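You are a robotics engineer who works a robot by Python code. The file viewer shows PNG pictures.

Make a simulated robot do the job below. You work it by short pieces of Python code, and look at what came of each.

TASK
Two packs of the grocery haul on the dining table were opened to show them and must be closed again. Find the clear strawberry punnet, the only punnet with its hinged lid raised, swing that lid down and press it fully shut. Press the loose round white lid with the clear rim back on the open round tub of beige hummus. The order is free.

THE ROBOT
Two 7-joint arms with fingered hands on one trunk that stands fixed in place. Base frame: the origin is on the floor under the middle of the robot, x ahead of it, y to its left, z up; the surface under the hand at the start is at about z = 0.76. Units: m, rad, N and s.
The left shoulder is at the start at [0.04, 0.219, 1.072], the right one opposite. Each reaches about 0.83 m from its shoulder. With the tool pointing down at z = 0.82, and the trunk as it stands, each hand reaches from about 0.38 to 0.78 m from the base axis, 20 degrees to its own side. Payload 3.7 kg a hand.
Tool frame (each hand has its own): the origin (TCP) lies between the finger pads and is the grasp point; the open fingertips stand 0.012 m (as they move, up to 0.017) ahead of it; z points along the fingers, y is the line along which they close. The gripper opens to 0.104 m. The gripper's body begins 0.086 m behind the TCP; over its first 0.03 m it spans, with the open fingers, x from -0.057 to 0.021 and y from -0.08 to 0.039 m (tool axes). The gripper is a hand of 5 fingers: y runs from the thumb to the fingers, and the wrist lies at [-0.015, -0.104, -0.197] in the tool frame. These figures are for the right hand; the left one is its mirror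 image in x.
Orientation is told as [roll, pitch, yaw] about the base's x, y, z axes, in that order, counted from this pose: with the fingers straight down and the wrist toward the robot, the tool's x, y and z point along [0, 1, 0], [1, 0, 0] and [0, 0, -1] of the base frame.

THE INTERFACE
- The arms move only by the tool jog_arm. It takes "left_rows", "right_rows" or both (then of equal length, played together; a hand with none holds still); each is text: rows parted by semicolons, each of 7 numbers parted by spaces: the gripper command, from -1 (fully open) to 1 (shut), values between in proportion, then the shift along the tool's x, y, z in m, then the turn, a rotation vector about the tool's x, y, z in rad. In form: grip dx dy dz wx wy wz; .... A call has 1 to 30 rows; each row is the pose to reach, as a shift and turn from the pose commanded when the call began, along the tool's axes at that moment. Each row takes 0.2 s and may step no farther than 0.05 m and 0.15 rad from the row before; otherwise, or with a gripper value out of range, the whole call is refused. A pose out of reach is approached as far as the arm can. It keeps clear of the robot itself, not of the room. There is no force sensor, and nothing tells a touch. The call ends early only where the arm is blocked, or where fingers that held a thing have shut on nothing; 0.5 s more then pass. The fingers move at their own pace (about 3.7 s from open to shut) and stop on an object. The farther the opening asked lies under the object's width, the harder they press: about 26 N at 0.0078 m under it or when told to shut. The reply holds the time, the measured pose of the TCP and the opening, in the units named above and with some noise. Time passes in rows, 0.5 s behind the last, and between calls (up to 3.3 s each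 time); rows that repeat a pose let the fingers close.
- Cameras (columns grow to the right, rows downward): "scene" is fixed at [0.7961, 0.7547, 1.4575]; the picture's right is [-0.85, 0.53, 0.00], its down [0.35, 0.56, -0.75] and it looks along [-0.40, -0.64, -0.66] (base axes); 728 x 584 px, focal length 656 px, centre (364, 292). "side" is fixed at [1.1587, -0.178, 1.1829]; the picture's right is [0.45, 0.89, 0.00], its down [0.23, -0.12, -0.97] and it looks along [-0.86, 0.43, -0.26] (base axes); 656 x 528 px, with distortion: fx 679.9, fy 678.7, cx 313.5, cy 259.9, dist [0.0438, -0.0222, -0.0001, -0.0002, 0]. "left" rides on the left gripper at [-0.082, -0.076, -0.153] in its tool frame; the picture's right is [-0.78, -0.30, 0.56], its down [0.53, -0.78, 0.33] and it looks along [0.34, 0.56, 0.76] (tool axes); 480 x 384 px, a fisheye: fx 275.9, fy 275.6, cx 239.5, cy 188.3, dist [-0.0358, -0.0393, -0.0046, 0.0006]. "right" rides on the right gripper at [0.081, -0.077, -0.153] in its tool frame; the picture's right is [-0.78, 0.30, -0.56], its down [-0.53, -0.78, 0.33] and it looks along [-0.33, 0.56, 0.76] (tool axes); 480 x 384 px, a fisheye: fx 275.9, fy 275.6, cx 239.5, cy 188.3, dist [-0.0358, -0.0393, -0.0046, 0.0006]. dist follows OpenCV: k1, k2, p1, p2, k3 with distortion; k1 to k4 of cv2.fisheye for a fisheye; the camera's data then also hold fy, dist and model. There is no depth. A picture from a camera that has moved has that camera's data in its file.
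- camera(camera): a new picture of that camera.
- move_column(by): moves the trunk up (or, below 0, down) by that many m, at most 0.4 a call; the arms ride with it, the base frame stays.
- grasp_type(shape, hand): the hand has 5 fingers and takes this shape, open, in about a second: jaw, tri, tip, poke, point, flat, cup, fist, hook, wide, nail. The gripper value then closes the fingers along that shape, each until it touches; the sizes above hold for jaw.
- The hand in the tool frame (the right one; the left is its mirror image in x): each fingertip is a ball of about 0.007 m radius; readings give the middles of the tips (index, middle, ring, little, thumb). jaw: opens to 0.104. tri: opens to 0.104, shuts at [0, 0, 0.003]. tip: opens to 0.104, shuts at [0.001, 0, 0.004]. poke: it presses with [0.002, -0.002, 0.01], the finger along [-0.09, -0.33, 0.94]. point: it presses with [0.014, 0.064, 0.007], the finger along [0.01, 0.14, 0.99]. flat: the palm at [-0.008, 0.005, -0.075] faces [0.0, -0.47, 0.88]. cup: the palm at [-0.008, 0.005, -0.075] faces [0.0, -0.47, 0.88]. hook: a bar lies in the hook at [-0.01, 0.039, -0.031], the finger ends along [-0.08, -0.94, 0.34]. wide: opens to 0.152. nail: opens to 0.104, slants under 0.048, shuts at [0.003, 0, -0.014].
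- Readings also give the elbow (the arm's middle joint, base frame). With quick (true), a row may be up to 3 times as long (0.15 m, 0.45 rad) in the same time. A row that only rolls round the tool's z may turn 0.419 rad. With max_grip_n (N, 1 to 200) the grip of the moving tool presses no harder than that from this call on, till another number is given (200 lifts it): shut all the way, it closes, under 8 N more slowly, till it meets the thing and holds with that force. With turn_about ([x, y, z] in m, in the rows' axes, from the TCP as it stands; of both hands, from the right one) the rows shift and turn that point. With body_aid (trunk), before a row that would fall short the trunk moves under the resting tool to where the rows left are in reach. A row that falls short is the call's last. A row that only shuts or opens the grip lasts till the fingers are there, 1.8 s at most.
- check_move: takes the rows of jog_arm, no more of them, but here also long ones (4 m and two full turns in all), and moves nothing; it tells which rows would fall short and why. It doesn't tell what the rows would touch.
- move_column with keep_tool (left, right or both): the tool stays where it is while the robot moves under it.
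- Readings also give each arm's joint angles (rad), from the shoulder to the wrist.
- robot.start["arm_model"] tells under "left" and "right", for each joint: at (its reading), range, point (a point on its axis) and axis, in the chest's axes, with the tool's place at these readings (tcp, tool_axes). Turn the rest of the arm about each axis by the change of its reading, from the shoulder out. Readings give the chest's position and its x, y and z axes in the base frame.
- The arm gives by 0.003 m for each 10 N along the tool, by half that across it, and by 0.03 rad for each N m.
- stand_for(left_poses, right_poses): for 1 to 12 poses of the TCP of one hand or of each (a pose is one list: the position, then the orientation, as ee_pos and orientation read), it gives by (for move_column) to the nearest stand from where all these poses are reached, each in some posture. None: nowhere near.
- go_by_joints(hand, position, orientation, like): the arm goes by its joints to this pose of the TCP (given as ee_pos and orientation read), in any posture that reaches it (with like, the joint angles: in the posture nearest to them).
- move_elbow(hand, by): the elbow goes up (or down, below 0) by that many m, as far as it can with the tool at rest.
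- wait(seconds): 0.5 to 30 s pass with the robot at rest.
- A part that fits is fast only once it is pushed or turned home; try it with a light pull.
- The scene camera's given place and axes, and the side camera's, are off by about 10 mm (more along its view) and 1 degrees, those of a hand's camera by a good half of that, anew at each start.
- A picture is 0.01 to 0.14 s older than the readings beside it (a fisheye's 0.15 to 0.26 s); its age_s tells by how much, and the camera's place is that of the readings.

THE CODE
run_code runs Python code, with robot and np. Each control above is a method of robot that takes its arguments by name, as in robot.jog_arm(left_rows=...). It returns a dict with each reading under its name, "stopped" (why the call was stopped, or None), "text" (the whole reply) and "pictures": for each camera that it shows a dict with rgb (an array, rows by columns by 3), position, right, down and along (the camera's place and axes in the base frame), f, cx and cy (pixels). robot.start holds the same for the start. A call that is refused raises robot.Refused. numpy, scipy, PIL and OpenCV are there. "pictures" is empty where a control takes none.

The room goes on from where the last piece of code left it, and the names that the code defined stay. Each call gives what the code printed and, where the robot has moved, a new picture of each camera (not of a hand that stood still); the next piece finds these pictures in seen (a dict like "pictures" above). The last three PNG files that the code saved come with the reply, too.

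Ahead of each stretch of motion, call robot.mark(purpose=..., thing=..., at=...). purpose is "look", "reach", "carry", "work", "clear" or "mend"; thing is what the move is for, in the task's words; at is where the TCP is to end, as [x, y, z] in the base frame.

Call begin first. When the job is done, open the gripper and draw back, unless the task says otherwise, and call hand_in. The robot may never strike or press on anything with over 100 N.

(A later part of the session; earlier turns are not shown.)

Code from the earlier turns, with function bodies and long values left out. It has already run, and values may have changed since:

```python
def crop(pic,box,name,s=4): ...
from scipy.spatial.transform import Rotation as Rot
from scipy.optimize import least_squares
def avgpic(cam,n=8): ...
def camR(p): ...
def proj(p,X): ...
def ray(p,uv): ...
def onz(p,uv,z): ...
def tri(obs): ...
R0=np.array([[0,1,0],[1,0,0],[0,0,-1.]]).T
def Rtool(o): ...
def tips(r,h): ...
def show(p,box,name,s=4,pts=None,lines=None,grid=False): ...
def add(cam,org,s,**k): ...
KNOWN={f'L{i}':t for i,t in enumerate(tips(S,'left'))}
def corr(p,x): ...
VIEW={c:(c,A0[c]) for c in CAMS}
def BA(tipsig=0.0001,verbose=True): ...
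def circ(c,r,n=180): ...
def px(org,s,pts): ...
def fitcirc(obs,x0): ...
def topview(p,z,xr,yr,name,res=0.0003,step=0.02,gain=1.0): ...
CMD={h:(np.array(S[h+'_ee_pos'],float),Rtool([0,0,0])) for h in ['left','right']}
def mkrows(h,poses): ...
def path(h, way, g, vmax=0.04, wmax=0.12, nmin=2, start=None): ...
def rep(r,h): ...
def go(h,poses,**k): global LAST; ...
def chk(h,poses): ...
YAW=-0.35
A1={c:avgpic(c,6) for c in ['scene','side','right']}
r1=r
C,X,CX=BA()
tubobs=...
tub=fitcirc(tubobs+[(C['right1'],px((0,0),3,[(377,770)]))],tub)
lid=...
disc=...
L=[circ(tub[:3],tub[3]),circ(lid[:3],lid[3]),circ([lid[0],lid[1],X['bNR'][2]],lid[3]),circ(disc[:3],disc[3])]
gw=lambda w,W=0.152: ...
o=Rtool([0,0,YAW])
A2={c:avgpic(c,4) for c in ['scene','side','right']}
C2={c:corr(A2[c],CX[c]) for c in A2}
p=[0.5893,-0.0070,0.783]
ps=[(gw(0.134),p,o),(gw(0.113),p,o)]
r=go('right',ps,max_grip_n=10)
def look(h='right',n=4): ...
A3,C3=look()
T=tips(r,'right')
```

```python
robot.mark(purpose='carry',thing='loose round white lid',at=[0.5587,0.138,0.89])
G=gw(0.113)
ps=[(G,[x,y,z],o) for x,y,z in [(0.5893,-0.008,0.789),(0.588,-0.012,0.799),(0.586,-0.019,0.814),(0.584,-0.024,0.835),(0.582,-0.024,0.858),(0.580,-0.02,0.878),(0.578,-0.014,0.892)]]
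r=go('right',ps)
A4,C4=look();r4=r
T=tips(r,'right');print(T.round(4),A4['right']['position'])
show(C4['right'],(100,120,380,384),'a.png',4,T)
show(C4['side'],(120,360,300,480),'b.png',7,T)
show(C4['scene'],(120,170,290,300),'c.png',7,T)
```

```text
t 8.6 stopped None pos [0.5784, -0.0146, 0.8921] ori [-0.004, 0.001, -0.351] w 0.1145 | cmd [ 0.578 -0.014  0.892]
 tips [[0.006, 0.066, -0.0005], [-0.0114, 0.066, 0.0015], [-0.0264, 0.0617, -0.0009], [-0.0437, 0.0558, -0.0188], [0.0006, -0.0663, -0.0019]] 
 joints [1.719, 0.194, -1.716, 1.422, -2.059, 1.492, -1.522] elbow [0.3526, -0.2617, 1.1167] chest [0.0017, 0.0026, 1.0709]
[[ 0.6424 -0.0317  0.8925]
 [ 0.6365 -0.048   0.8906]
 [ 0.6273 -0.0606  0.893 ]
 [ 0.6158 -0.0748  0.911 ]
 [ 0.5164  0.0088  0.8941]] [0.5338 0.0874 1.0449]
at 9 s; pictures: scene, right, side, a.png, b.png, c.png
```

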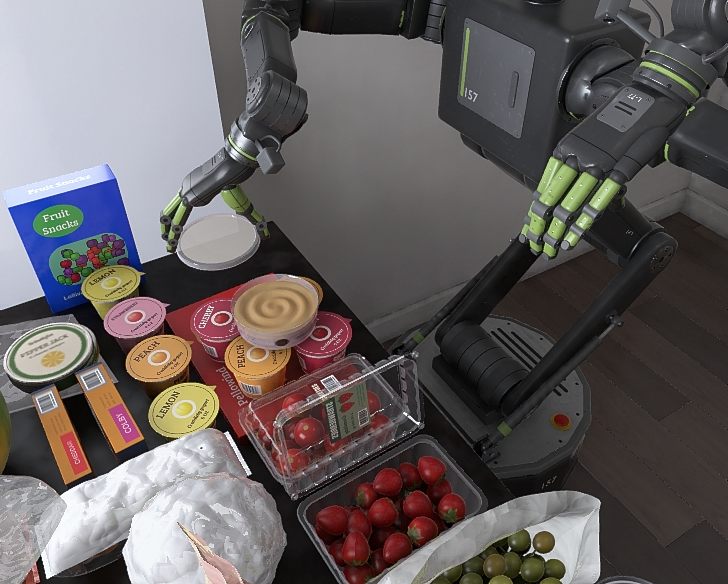

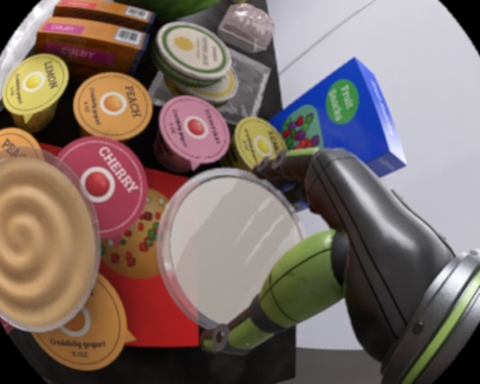

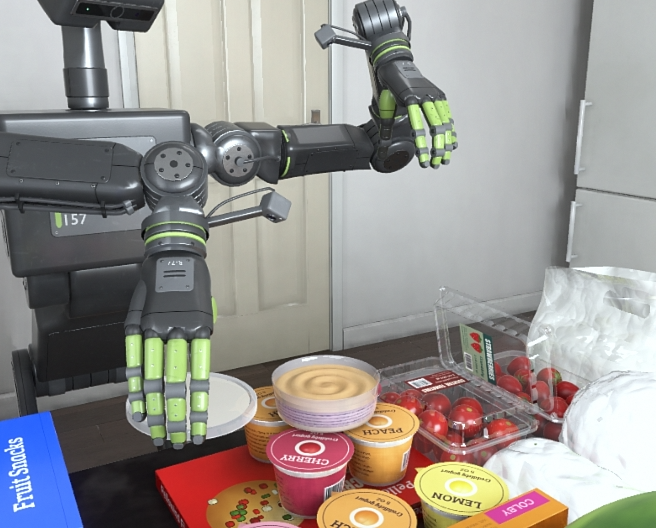

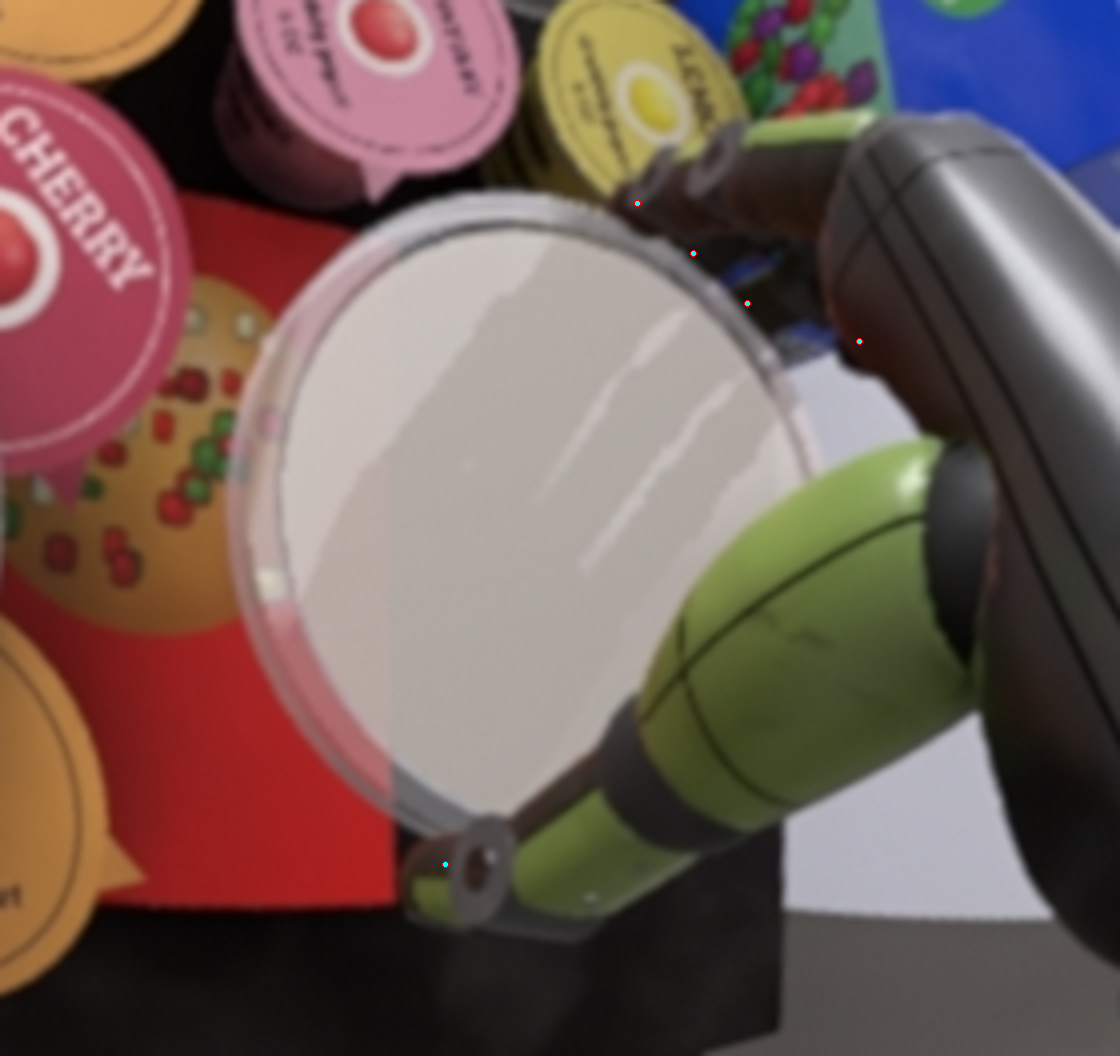

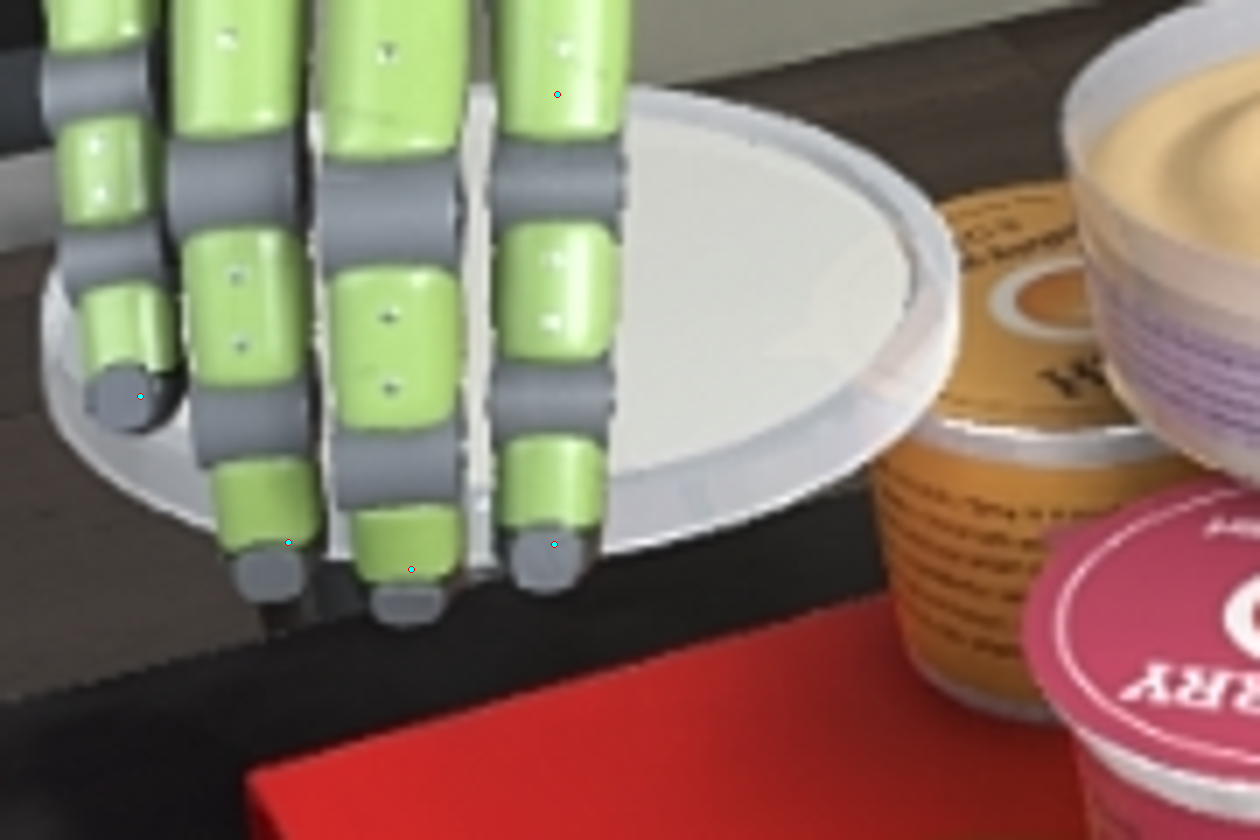

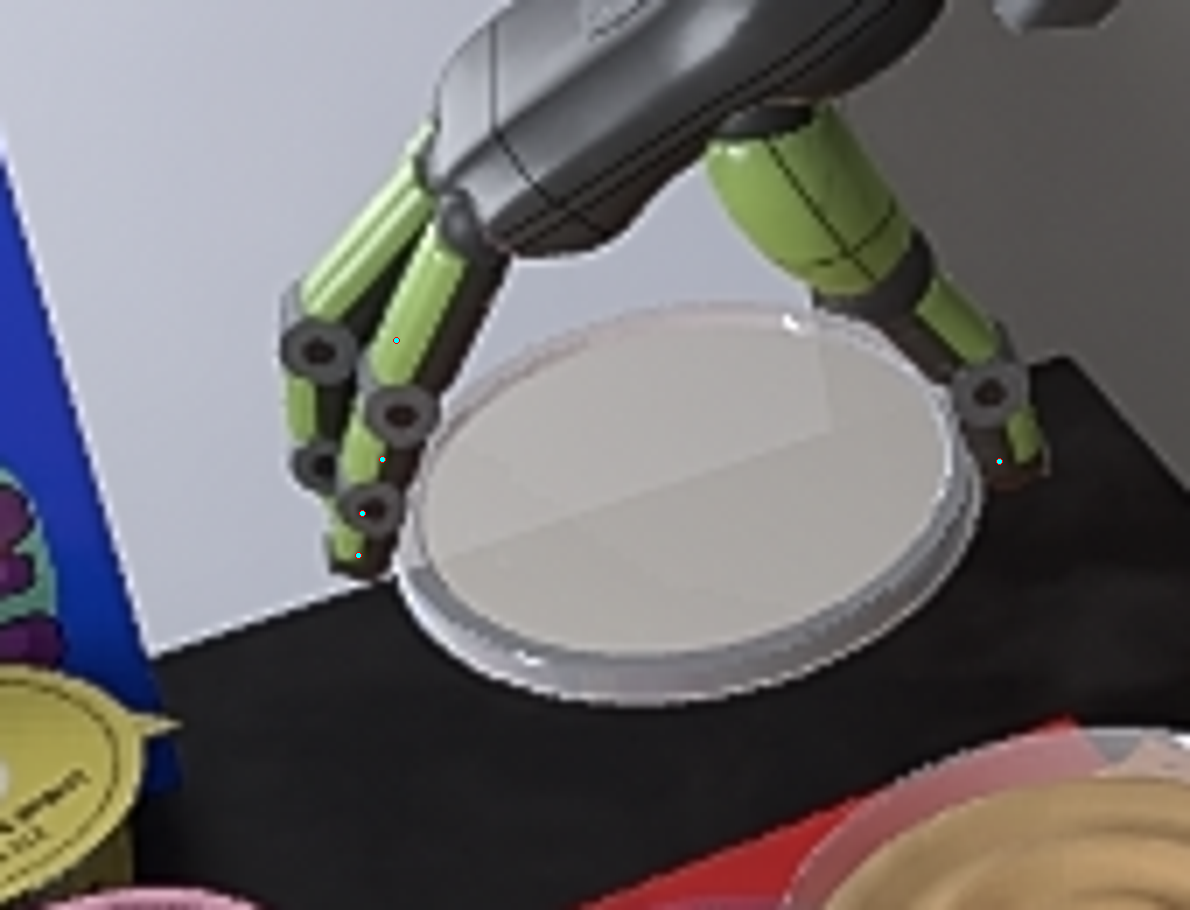

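```python
from scipy.spatial import ConvexHull
from scipy.ndimage import map_coordinates, gaussian_filter
def lidc(x,R,h):
    Rm=Rot.from_rotvec([x[3],x[4],0]).as_matrix()
    return circ([0,0,h],R,120)@Rm.T+x[:3]
def sdist(poly,uv):
    H=ConvexHull(poly);return (uv@H.equations[:,:2].T+H.equations[:,2]).max(1)
def snap(p,uv,poly,w=1.2):
    H=ConvexHull(poly);i=(uv@H.equations[:,:2].T+H.equations[:,2]).argmax(1);n=H.equations[i,:2]
    im=p['rgb'].astype(float);t=np.arange(-w-.5,w+.51,0.1);out=[]
    for a,nn in zip(uv,n):
        tt=np.array([-nn[1],nn[0]]);pr=0
        for s in (-1,0,1):
            q=a+s*tt+t[:,None]*nn;pr=pr+np.stack([map_coordinates(im[...,c],[q[:,1],q[:,0]],order=3) for c in range(3)],1)
        g=np.linalg.norm(pr[10:]-pr[:-10],axis=1);out.append(a+nn*t[5:-5][g.argmax()])
    return np.array(out)
def fitlid(sil,dis,x0,fix=None):
    def f(x):
        if fix is not None: x=np.r_[x[:5],fix]
        res=[]
        for p,uv in sil: res+=list(sdist(proj(p,np.r_[lidc(x,x[5],0),lidc(x,x[5],x[6])]),uv))
        for p,uv in dis: res+=list(sdist(proj(p,lidc(x,x[7],x[8])),uv))
        return np.array(res)
    s=least_squares(f,x0 if fix is None else x0[:5],x_scale=0.01,diff_step=None,loss='soft_l1',f_scale=.4);x=s.x if fix is None else np.r_[s.x,fix]
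    print(x.round(4),'rms',np.sqrt((s.fun**2).mean()).round(2));return x
sil=[(C4['side'],px((120,360),7,[(485,84),(700,100),(800,130),(900,188),(958,290),(950,360),(880,447),(780,505),(700,532),(620,552),(485,566),(200,528),(100,470),(42,340),(46,285)])),
(C4['scene'],px((120,170),7,[(720,303),(600,322),(500,368),(880,336),(981,490),(940,585),(850,655),(750,693),(640,706),(530,692),(440,640)])),
(C4['right'],px((100,120),4,[(500,188),(400,208),(300,290),(229,480),(250,620),(320,745),(400,822),(800,410),(740,318)]))]
dis=[(C4['side'],px((120,360),7,[(908,270),(700,455),(800,410)])),(C4['scene'],px((120,170),7,[(640,654),(425,520),(800,618),(500,618)])),(C4['right'],px((100,120),4,[(500,228),(283,490),(330,670),(420,780)]))]
x=fitlid(sil,dis,[.577,-.016,.89,0,0,.061,.008,.054,.005])
sil=[(p,snap(p,uv,proj(p,np.r_[lidc(x,x[5],0),lidc(x,x[5],x[6])]))) for p,uv in sil]
x3=fitlid(sil,dis,x); x2=fitlid(sil[:2],dis[:2],x)
x=x2
Ls=[lidc(x,x[5],0),lidc(x,x[5],x[6]),lidc(x,x[7],x[8]),circ(tub[:3],tub[3])]
show(C4['right'],(0,120,340,384),'a.png',4,None,Ls)
show(C4['side'],(120,345,390,480),'b.png',5,None,Ls)
show(C4['scene'],(160,200,330,360),'c.png',7,None,Ls)
```

```text
[ 0.5758 -0.0171  0.8884 -0.0362  0.0402  0.0612  0.0069  0.0545  0.0071] rms 0.66
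[ 0.5758 -0.0169  0.8882 -0.0345  0.0385  0.0614  0.0077  0.0544  0.0072] rms 0.44
[ 0.5759 -0.0171  0.8882 -0.0376  0.0411  0.0611  0.008   0.0538  0.0072] rms 0.23
at 9 s; pictures: a.png, b.png, c.png
```

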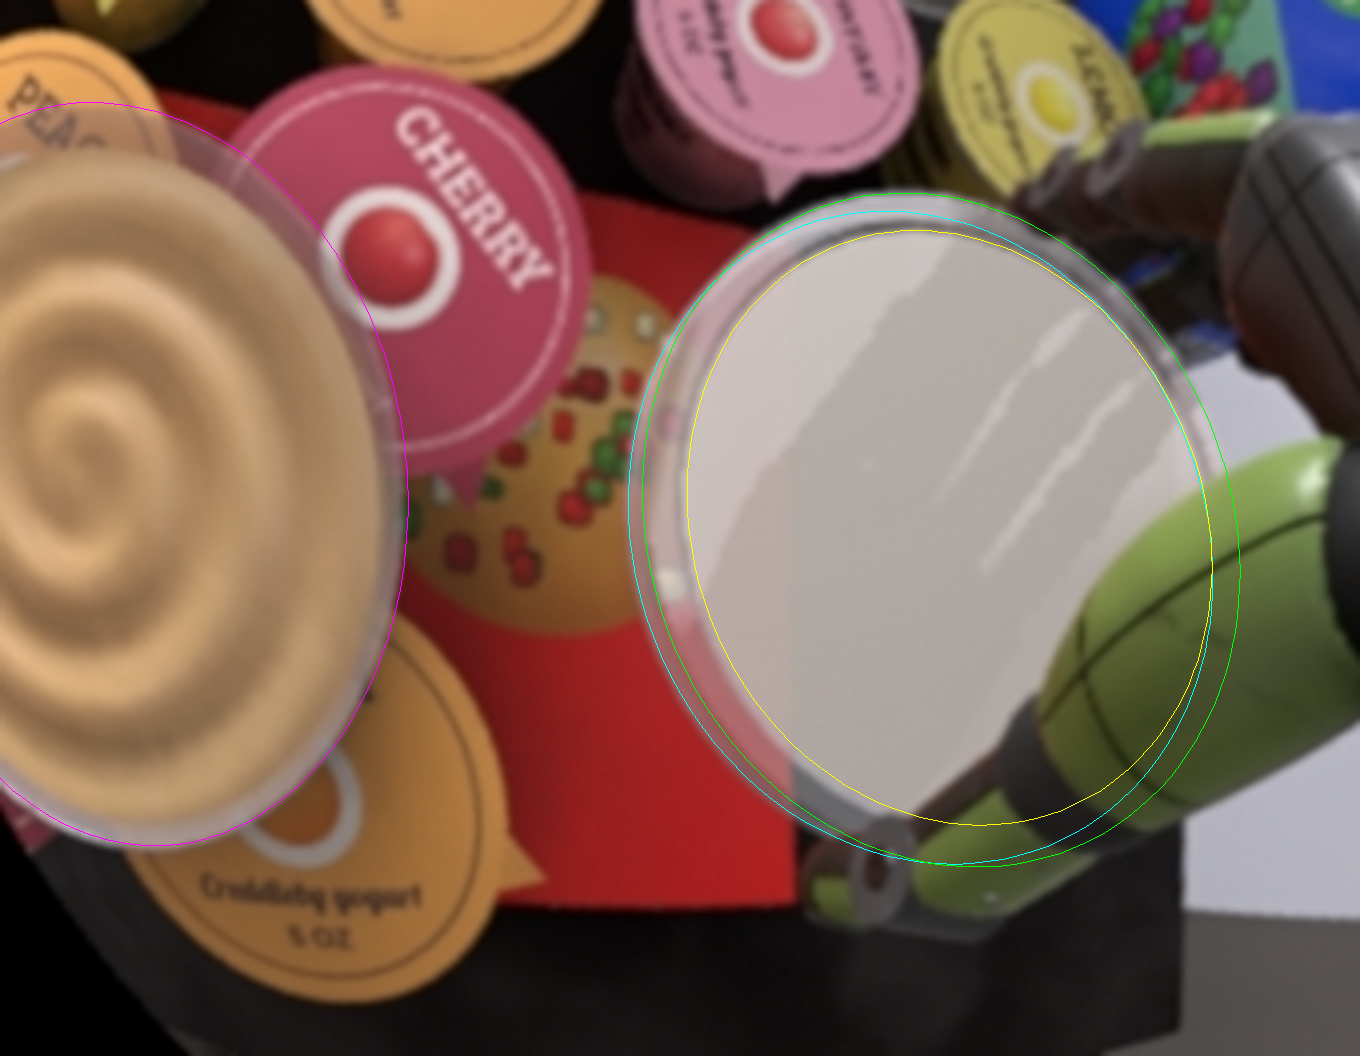

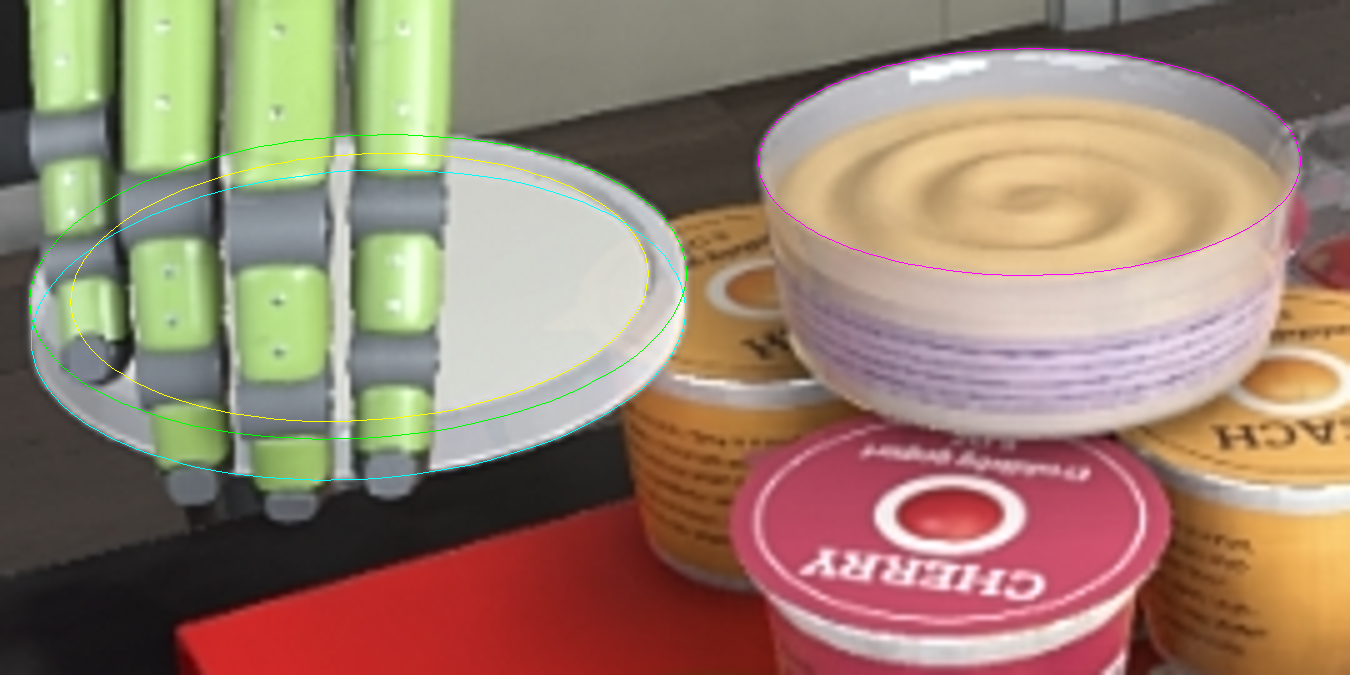

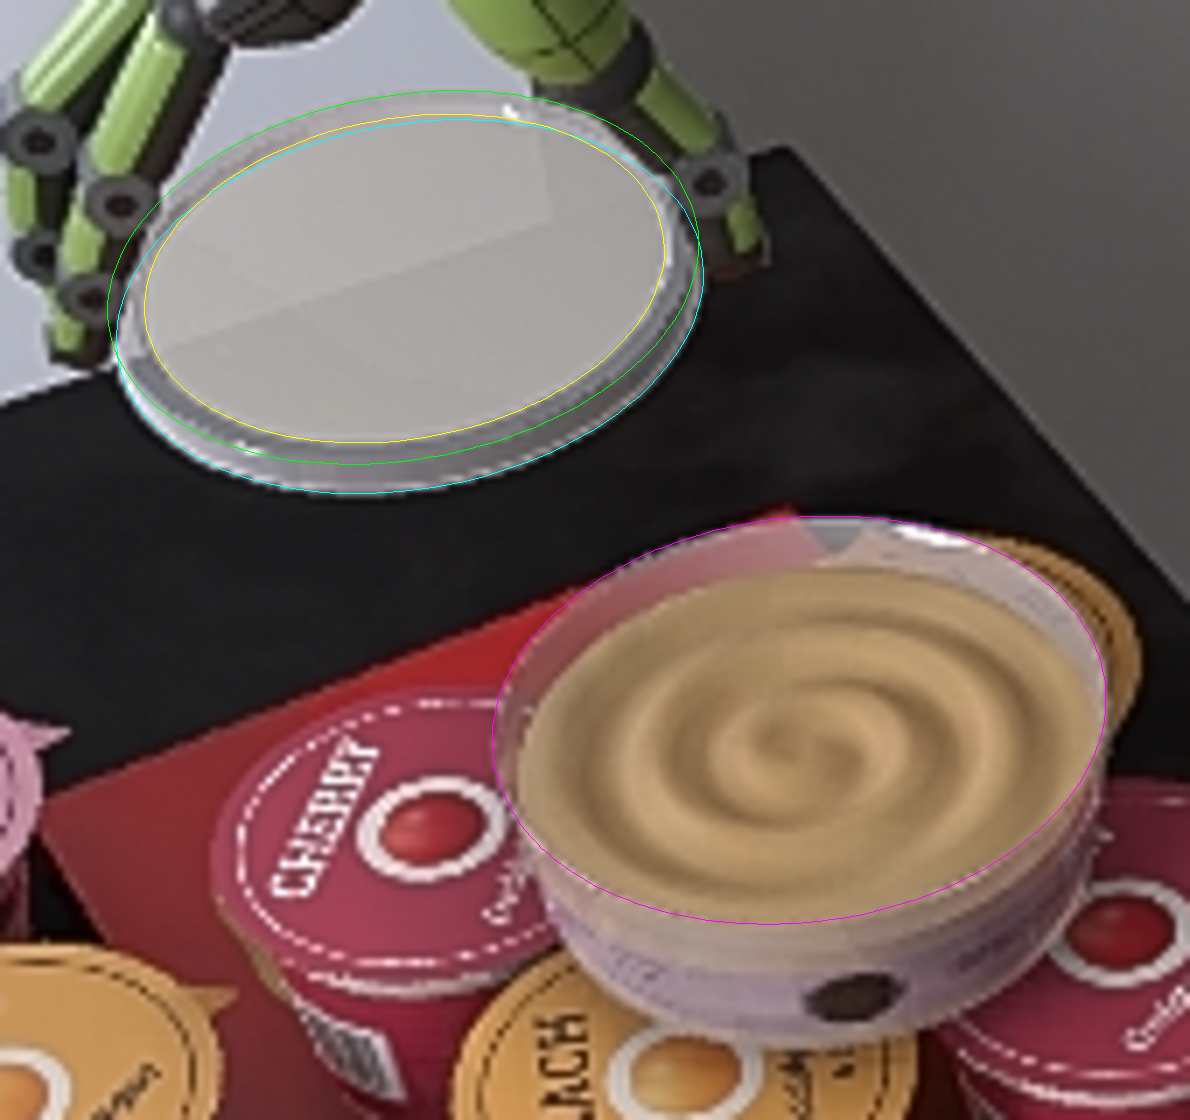

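```python
LF=x2[5:].copy()
def inhand(x):
    p,R=CMD['right'];return R.T@(x[:3]-p),R.T@Rot.from_rotvec([x[3],x[4],0]).apply([0,0,1])
lp,ln=inhand((x2+x3)/2)
def level(R,ln):
    n=R@ln;ax=np.cross(n,[0,0,1]);return Rot.from_rotvec(ax).as_matrix()@R
Rg=level(Rtool([0,0,-0.15]),ln)
tgt=np.array([tub[0],tub[1],0.891])-Rg@lp
print(tgt,Rot.from_matrix(Rg@R0.T).as_euler('xyz'))
robot.mark(purpose='carry',thing='loose round white lid',at=list(map(float,tgt-[0,0,0.013])))
ps=path('right',[([0.572,0.03,0.911],level(Rtool([0,0,-0.29]),ln)),([0.563,0.115,0.909],level(Rtool([0,0,-0.17]),ln)),(tgt,Rg)],G,vmax=0.025)
r=go('right',ps)
A5,C5=look();r5=r
def lidpred():
    p,R=CMD['right'];n=R@ln;w=np.cross([0,0,1],n);return np.r_[p+R@lp,w[:2],LF]
def showlid(Cc,x,lines=True):
    Ls=[lidc(x,x[5],0),lidc(x,x[5],x[6]),lidc(x,x[7],x[8]),circ(tub[:3],tub[3])] if lines else None
    if 'right' in Cc: show(Cc['right'],(120,140,340,370),'a.png',5,None,Ls)
    show(Cc['side'],(255,330,400,440),'b.png',9,None,Ls)
    show(Cc['scene'],(210,250,340,360),'c.png',9,None,Ls)
showlid(C5,lidpred())
```

```text
[0.5600629  0.13899775 0.89494741] [ 0.0475094  -0.02499541 -0.1505939 ]
t 10.7 stopped None pos [0.5594, 0.1386, 0.896] ori [0.05, -0.02, -0.15] w 0.1139 | cmd [0.5601 0.139  0.8949]
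 tips [[0.006, 0.066, -0.0005], [-0.0114, 0.066, 0.0015], [-0.0264, 0.0617, -0.0009], [-0.0437, 0.0558, -0.0188], [0.0004, -0.0658, -0.0015]] 
 joints [1.642, -0.157, -1.607, 1.145, -2.149, 1.442, -1.625] elbow [0.352, -0.1475, 1.0948] chest [0.0013, 0.0041, 1.0725]
at 11 s; pictures: scene, right, side, a.png, b.png, c.png
```

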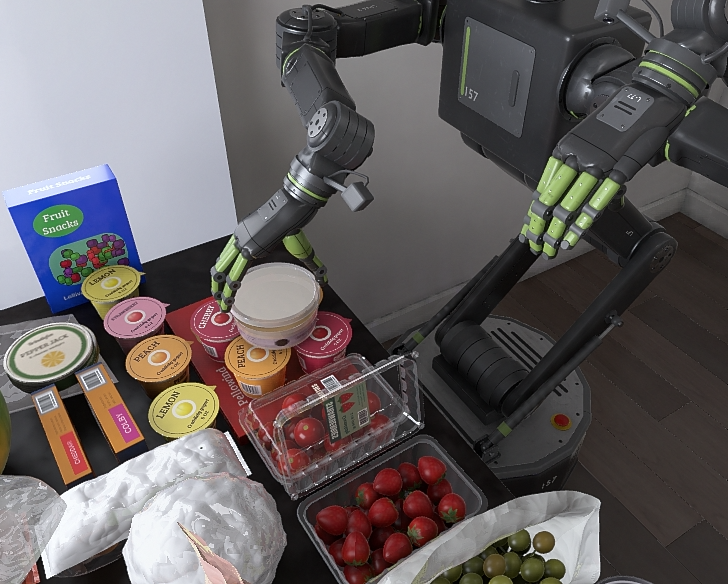

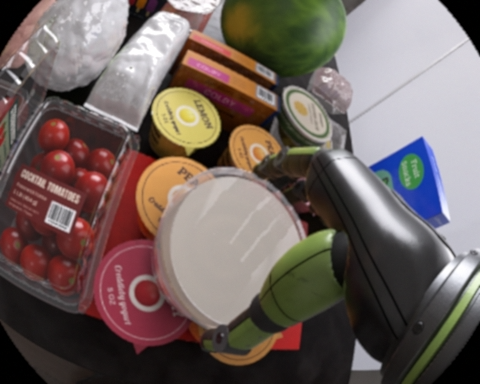

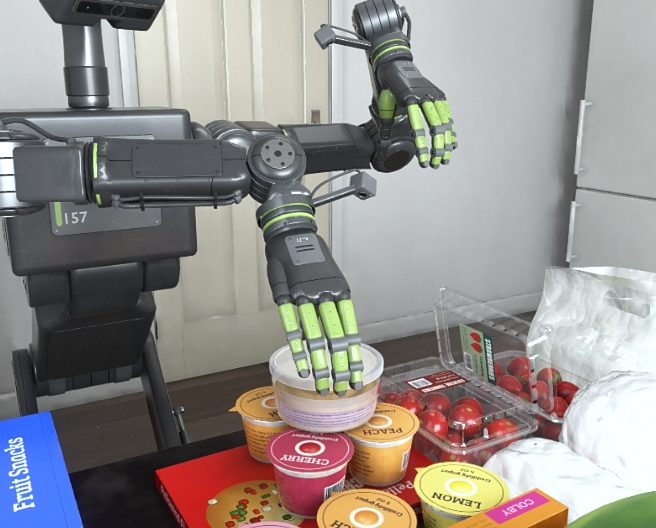

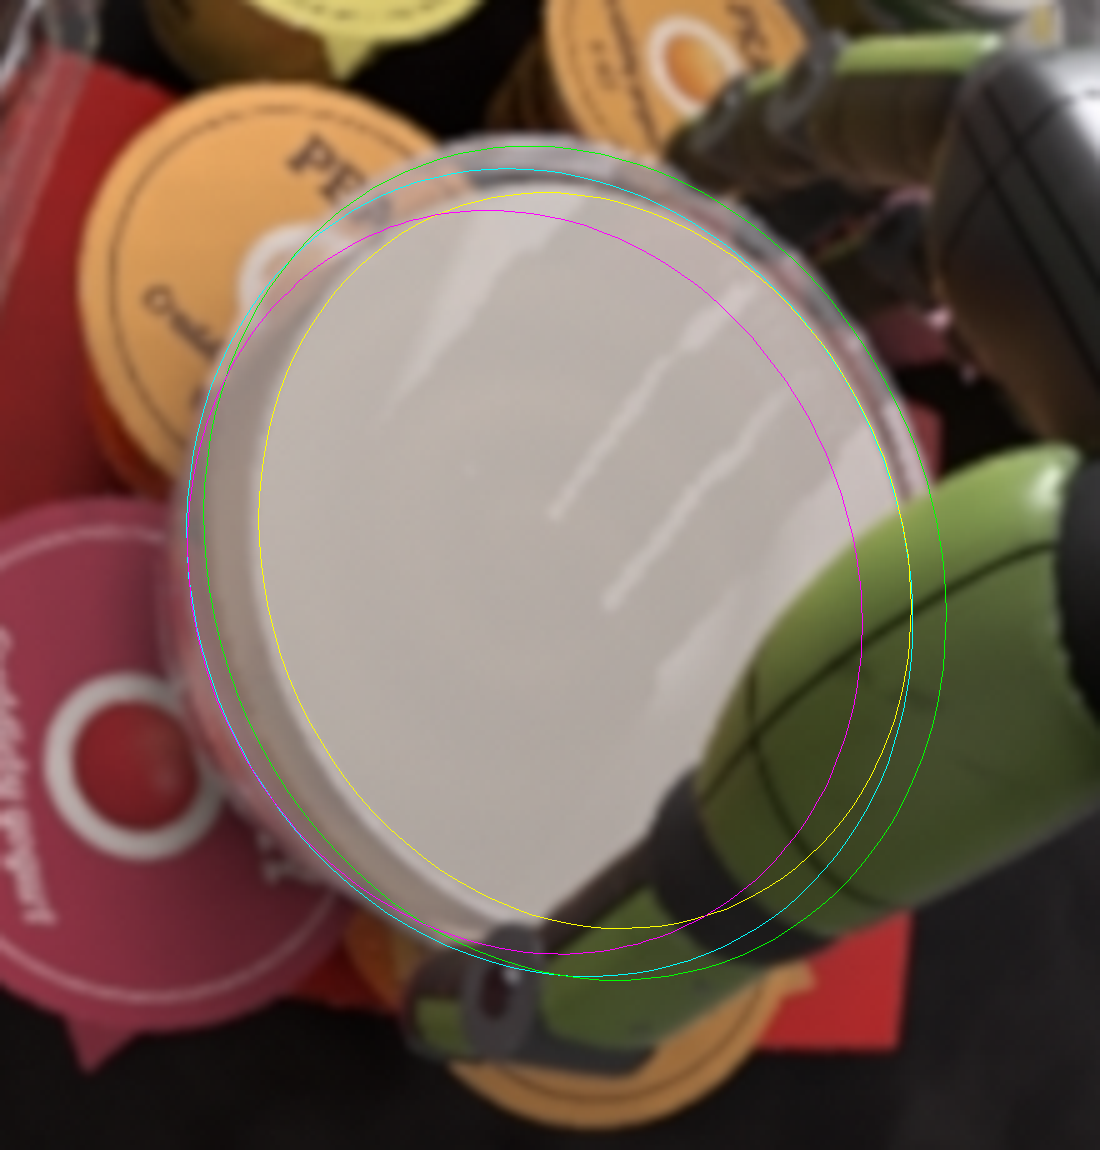

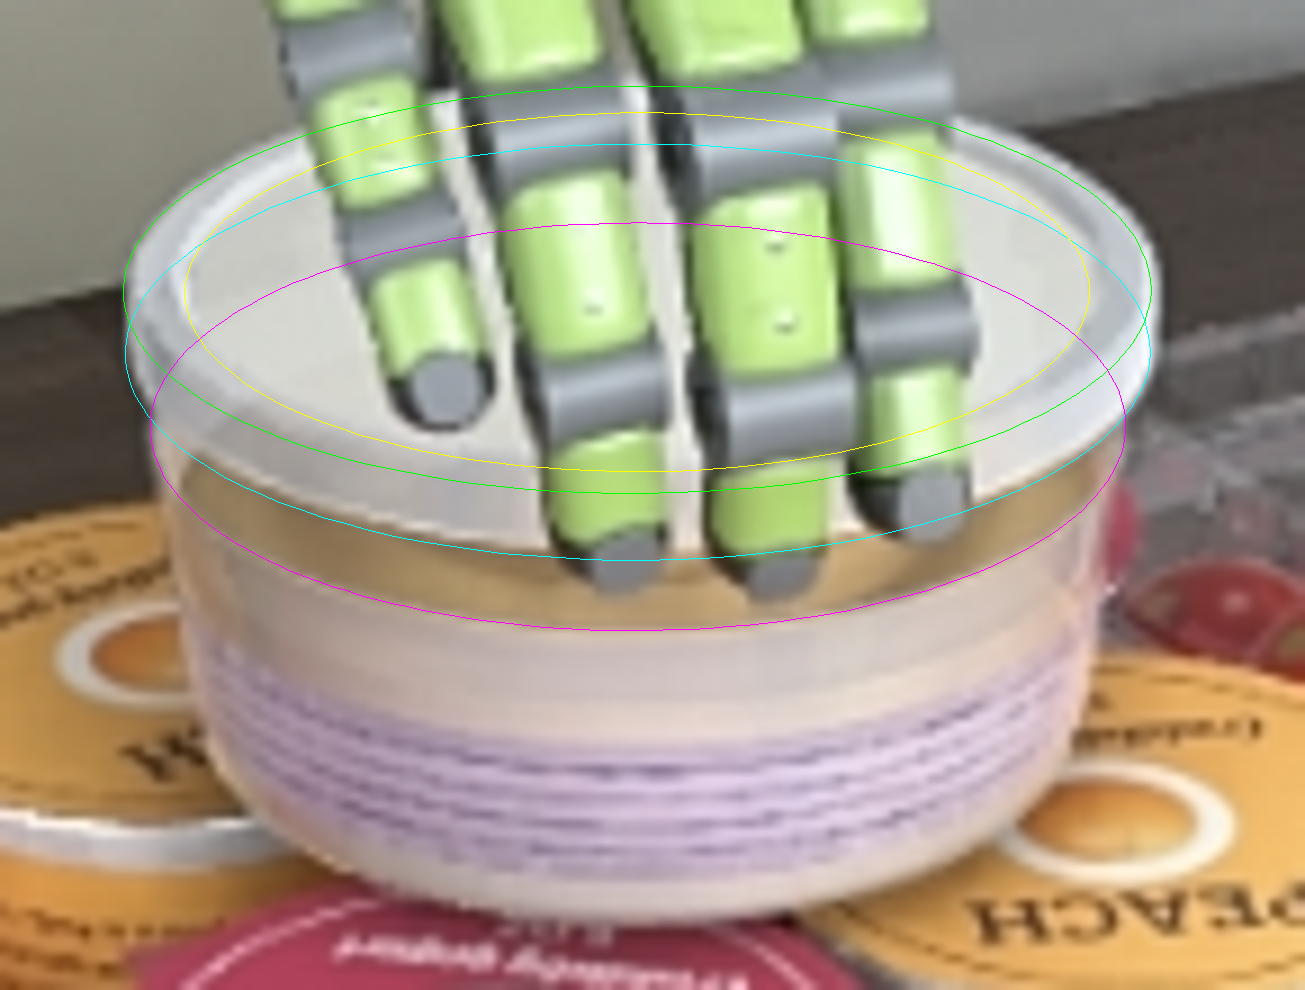

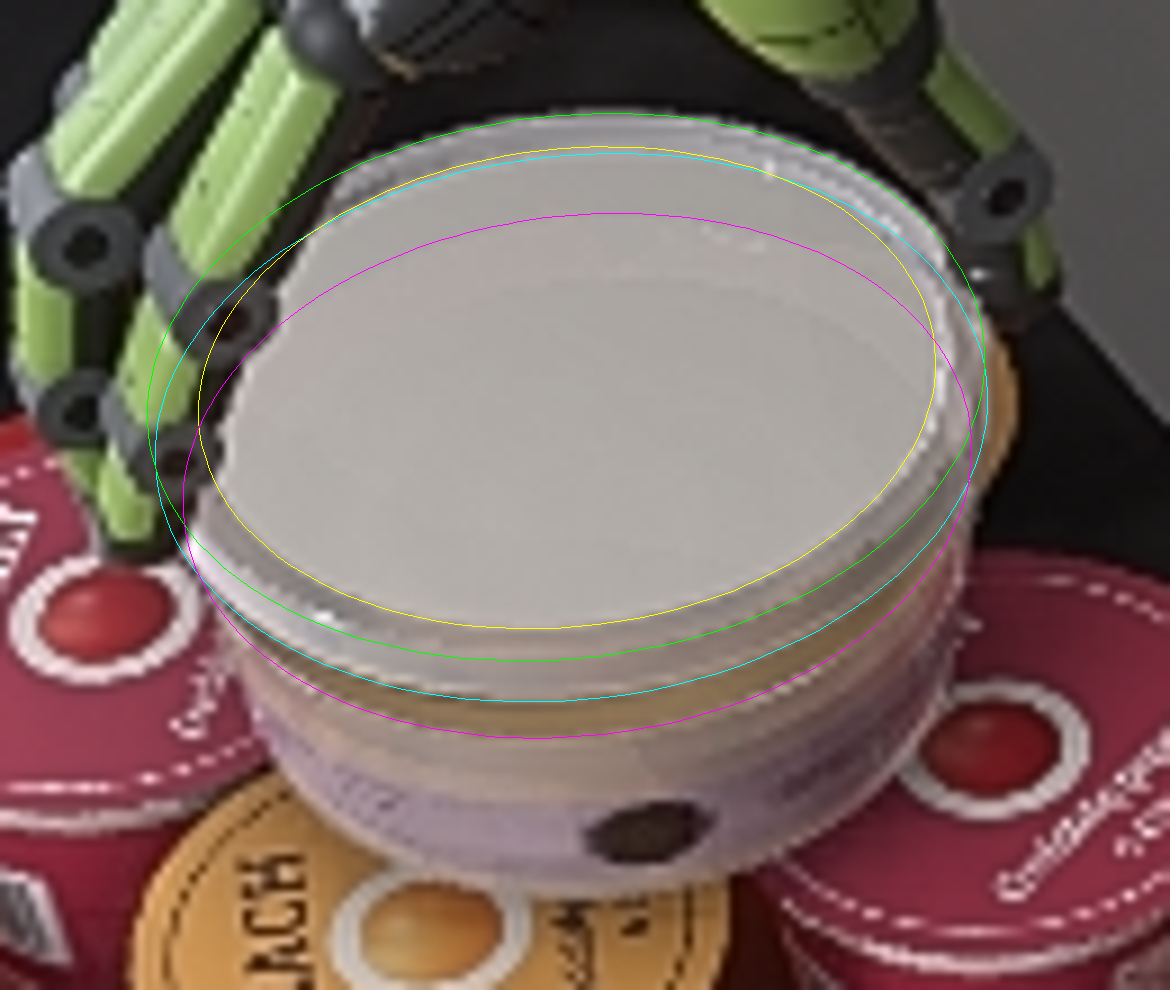

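```python
sil=[(C5['side'],px((255,330),9,[(127,300),(180,195),(280,135),(1000,128),(1100,188),(1160,290),(1150,385),(1060,465),(1000,497),(690,553),(500,543),(400,525),(300,495)])),
(C5['scene'],px((210,250),9,[(400,148),(500,120),(610,108),(720,118),(830,155),(920,222),(240,608),(330,662),(430,688),(530,697),(650,685),(760,652)]))]
x=fitlid(sil,[],lidpred(),LF)
sil2=[(p,snap(p,uv,proj(p,np.r_[lidc(x,x[5],0),lidc(x,x[5],x[6])]))) for p,uv in sil]
x5=fitlid(sil2,[],lidpred(),LF)
_=fitlid(sil2,[],lidpred())
tubobs2=[(p,snap(p,uv,proj(p,circ(tub[:3],tub[3])),0.8)) for p,uv in tubobs]
tub2=fitcirc(tubobs2,tub);print(tub)
```

```text
[0.5593 0.1364 0.8925 0.003  0.0041 0.0611 0.008  0.0538 0.0072] rms 0.31
[0.5586 0.1366 0.892  0.0033 0.0023 0.0611 0.008  0.0538 0.0072] rms 0.15
[ 0.5586  0.1366  0.892   0.0039 -0.0018  0.0614  0.0079  0.0538  0.0072] rms 0.11
[0.5585 0.1359 0.881  0.0583] [ 0.  -0.   0.2  0.1  0.1  0.  -0.5  0.2  0.5 -0.5]
[0.55867573 0.13579471 0.88120432 0.05836716]
at 11 s; pictures: none, as the robot has not moved
```

```python
p5=CMD['right'][0]+[-0.0002,-0.0007,0]
robot.mark(purpose='carry',thing='loose round white lid onto the hummus tub',at=list(map(float,p5-[0,0,0.0175])))
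r=go('right',[(G,p5-[0,0,d],Rg) for d in (0.004,0.009,0.013,0.0155,0.0175)])
A6,C6=look();r6=r
xp=x5.copy();xp[:3]+=[-0.0002,-0.0007,-0.0175]
showlid(C6,xp)
```

```text
t 12.2 stopped None pos [0.5596, 0.138, 0.8799] ori [0.05, -0.02, -0.151] w 0.1141 | cmd [0.5599 0.1383 0.8774]
 tips [[0.006, 0.066, -0.0005], [-0.0114, 0.066, 0.0015], [-0.0264, 0.0617, -0.0009], [-0.0437, 0.0558, -0.0188], [-0.0004, -0.0654, -0.0022]] 
 joints [1.616, -0.157, -1.632, 1.143, -2.166, 1.419, -1.607] elbow [0.3515, -0.1477, 1.0887] chest [0.0009, 0.004, 1.0724]
at 12 s; pictures: scene, right, side, a.png, b.png, c.png
```

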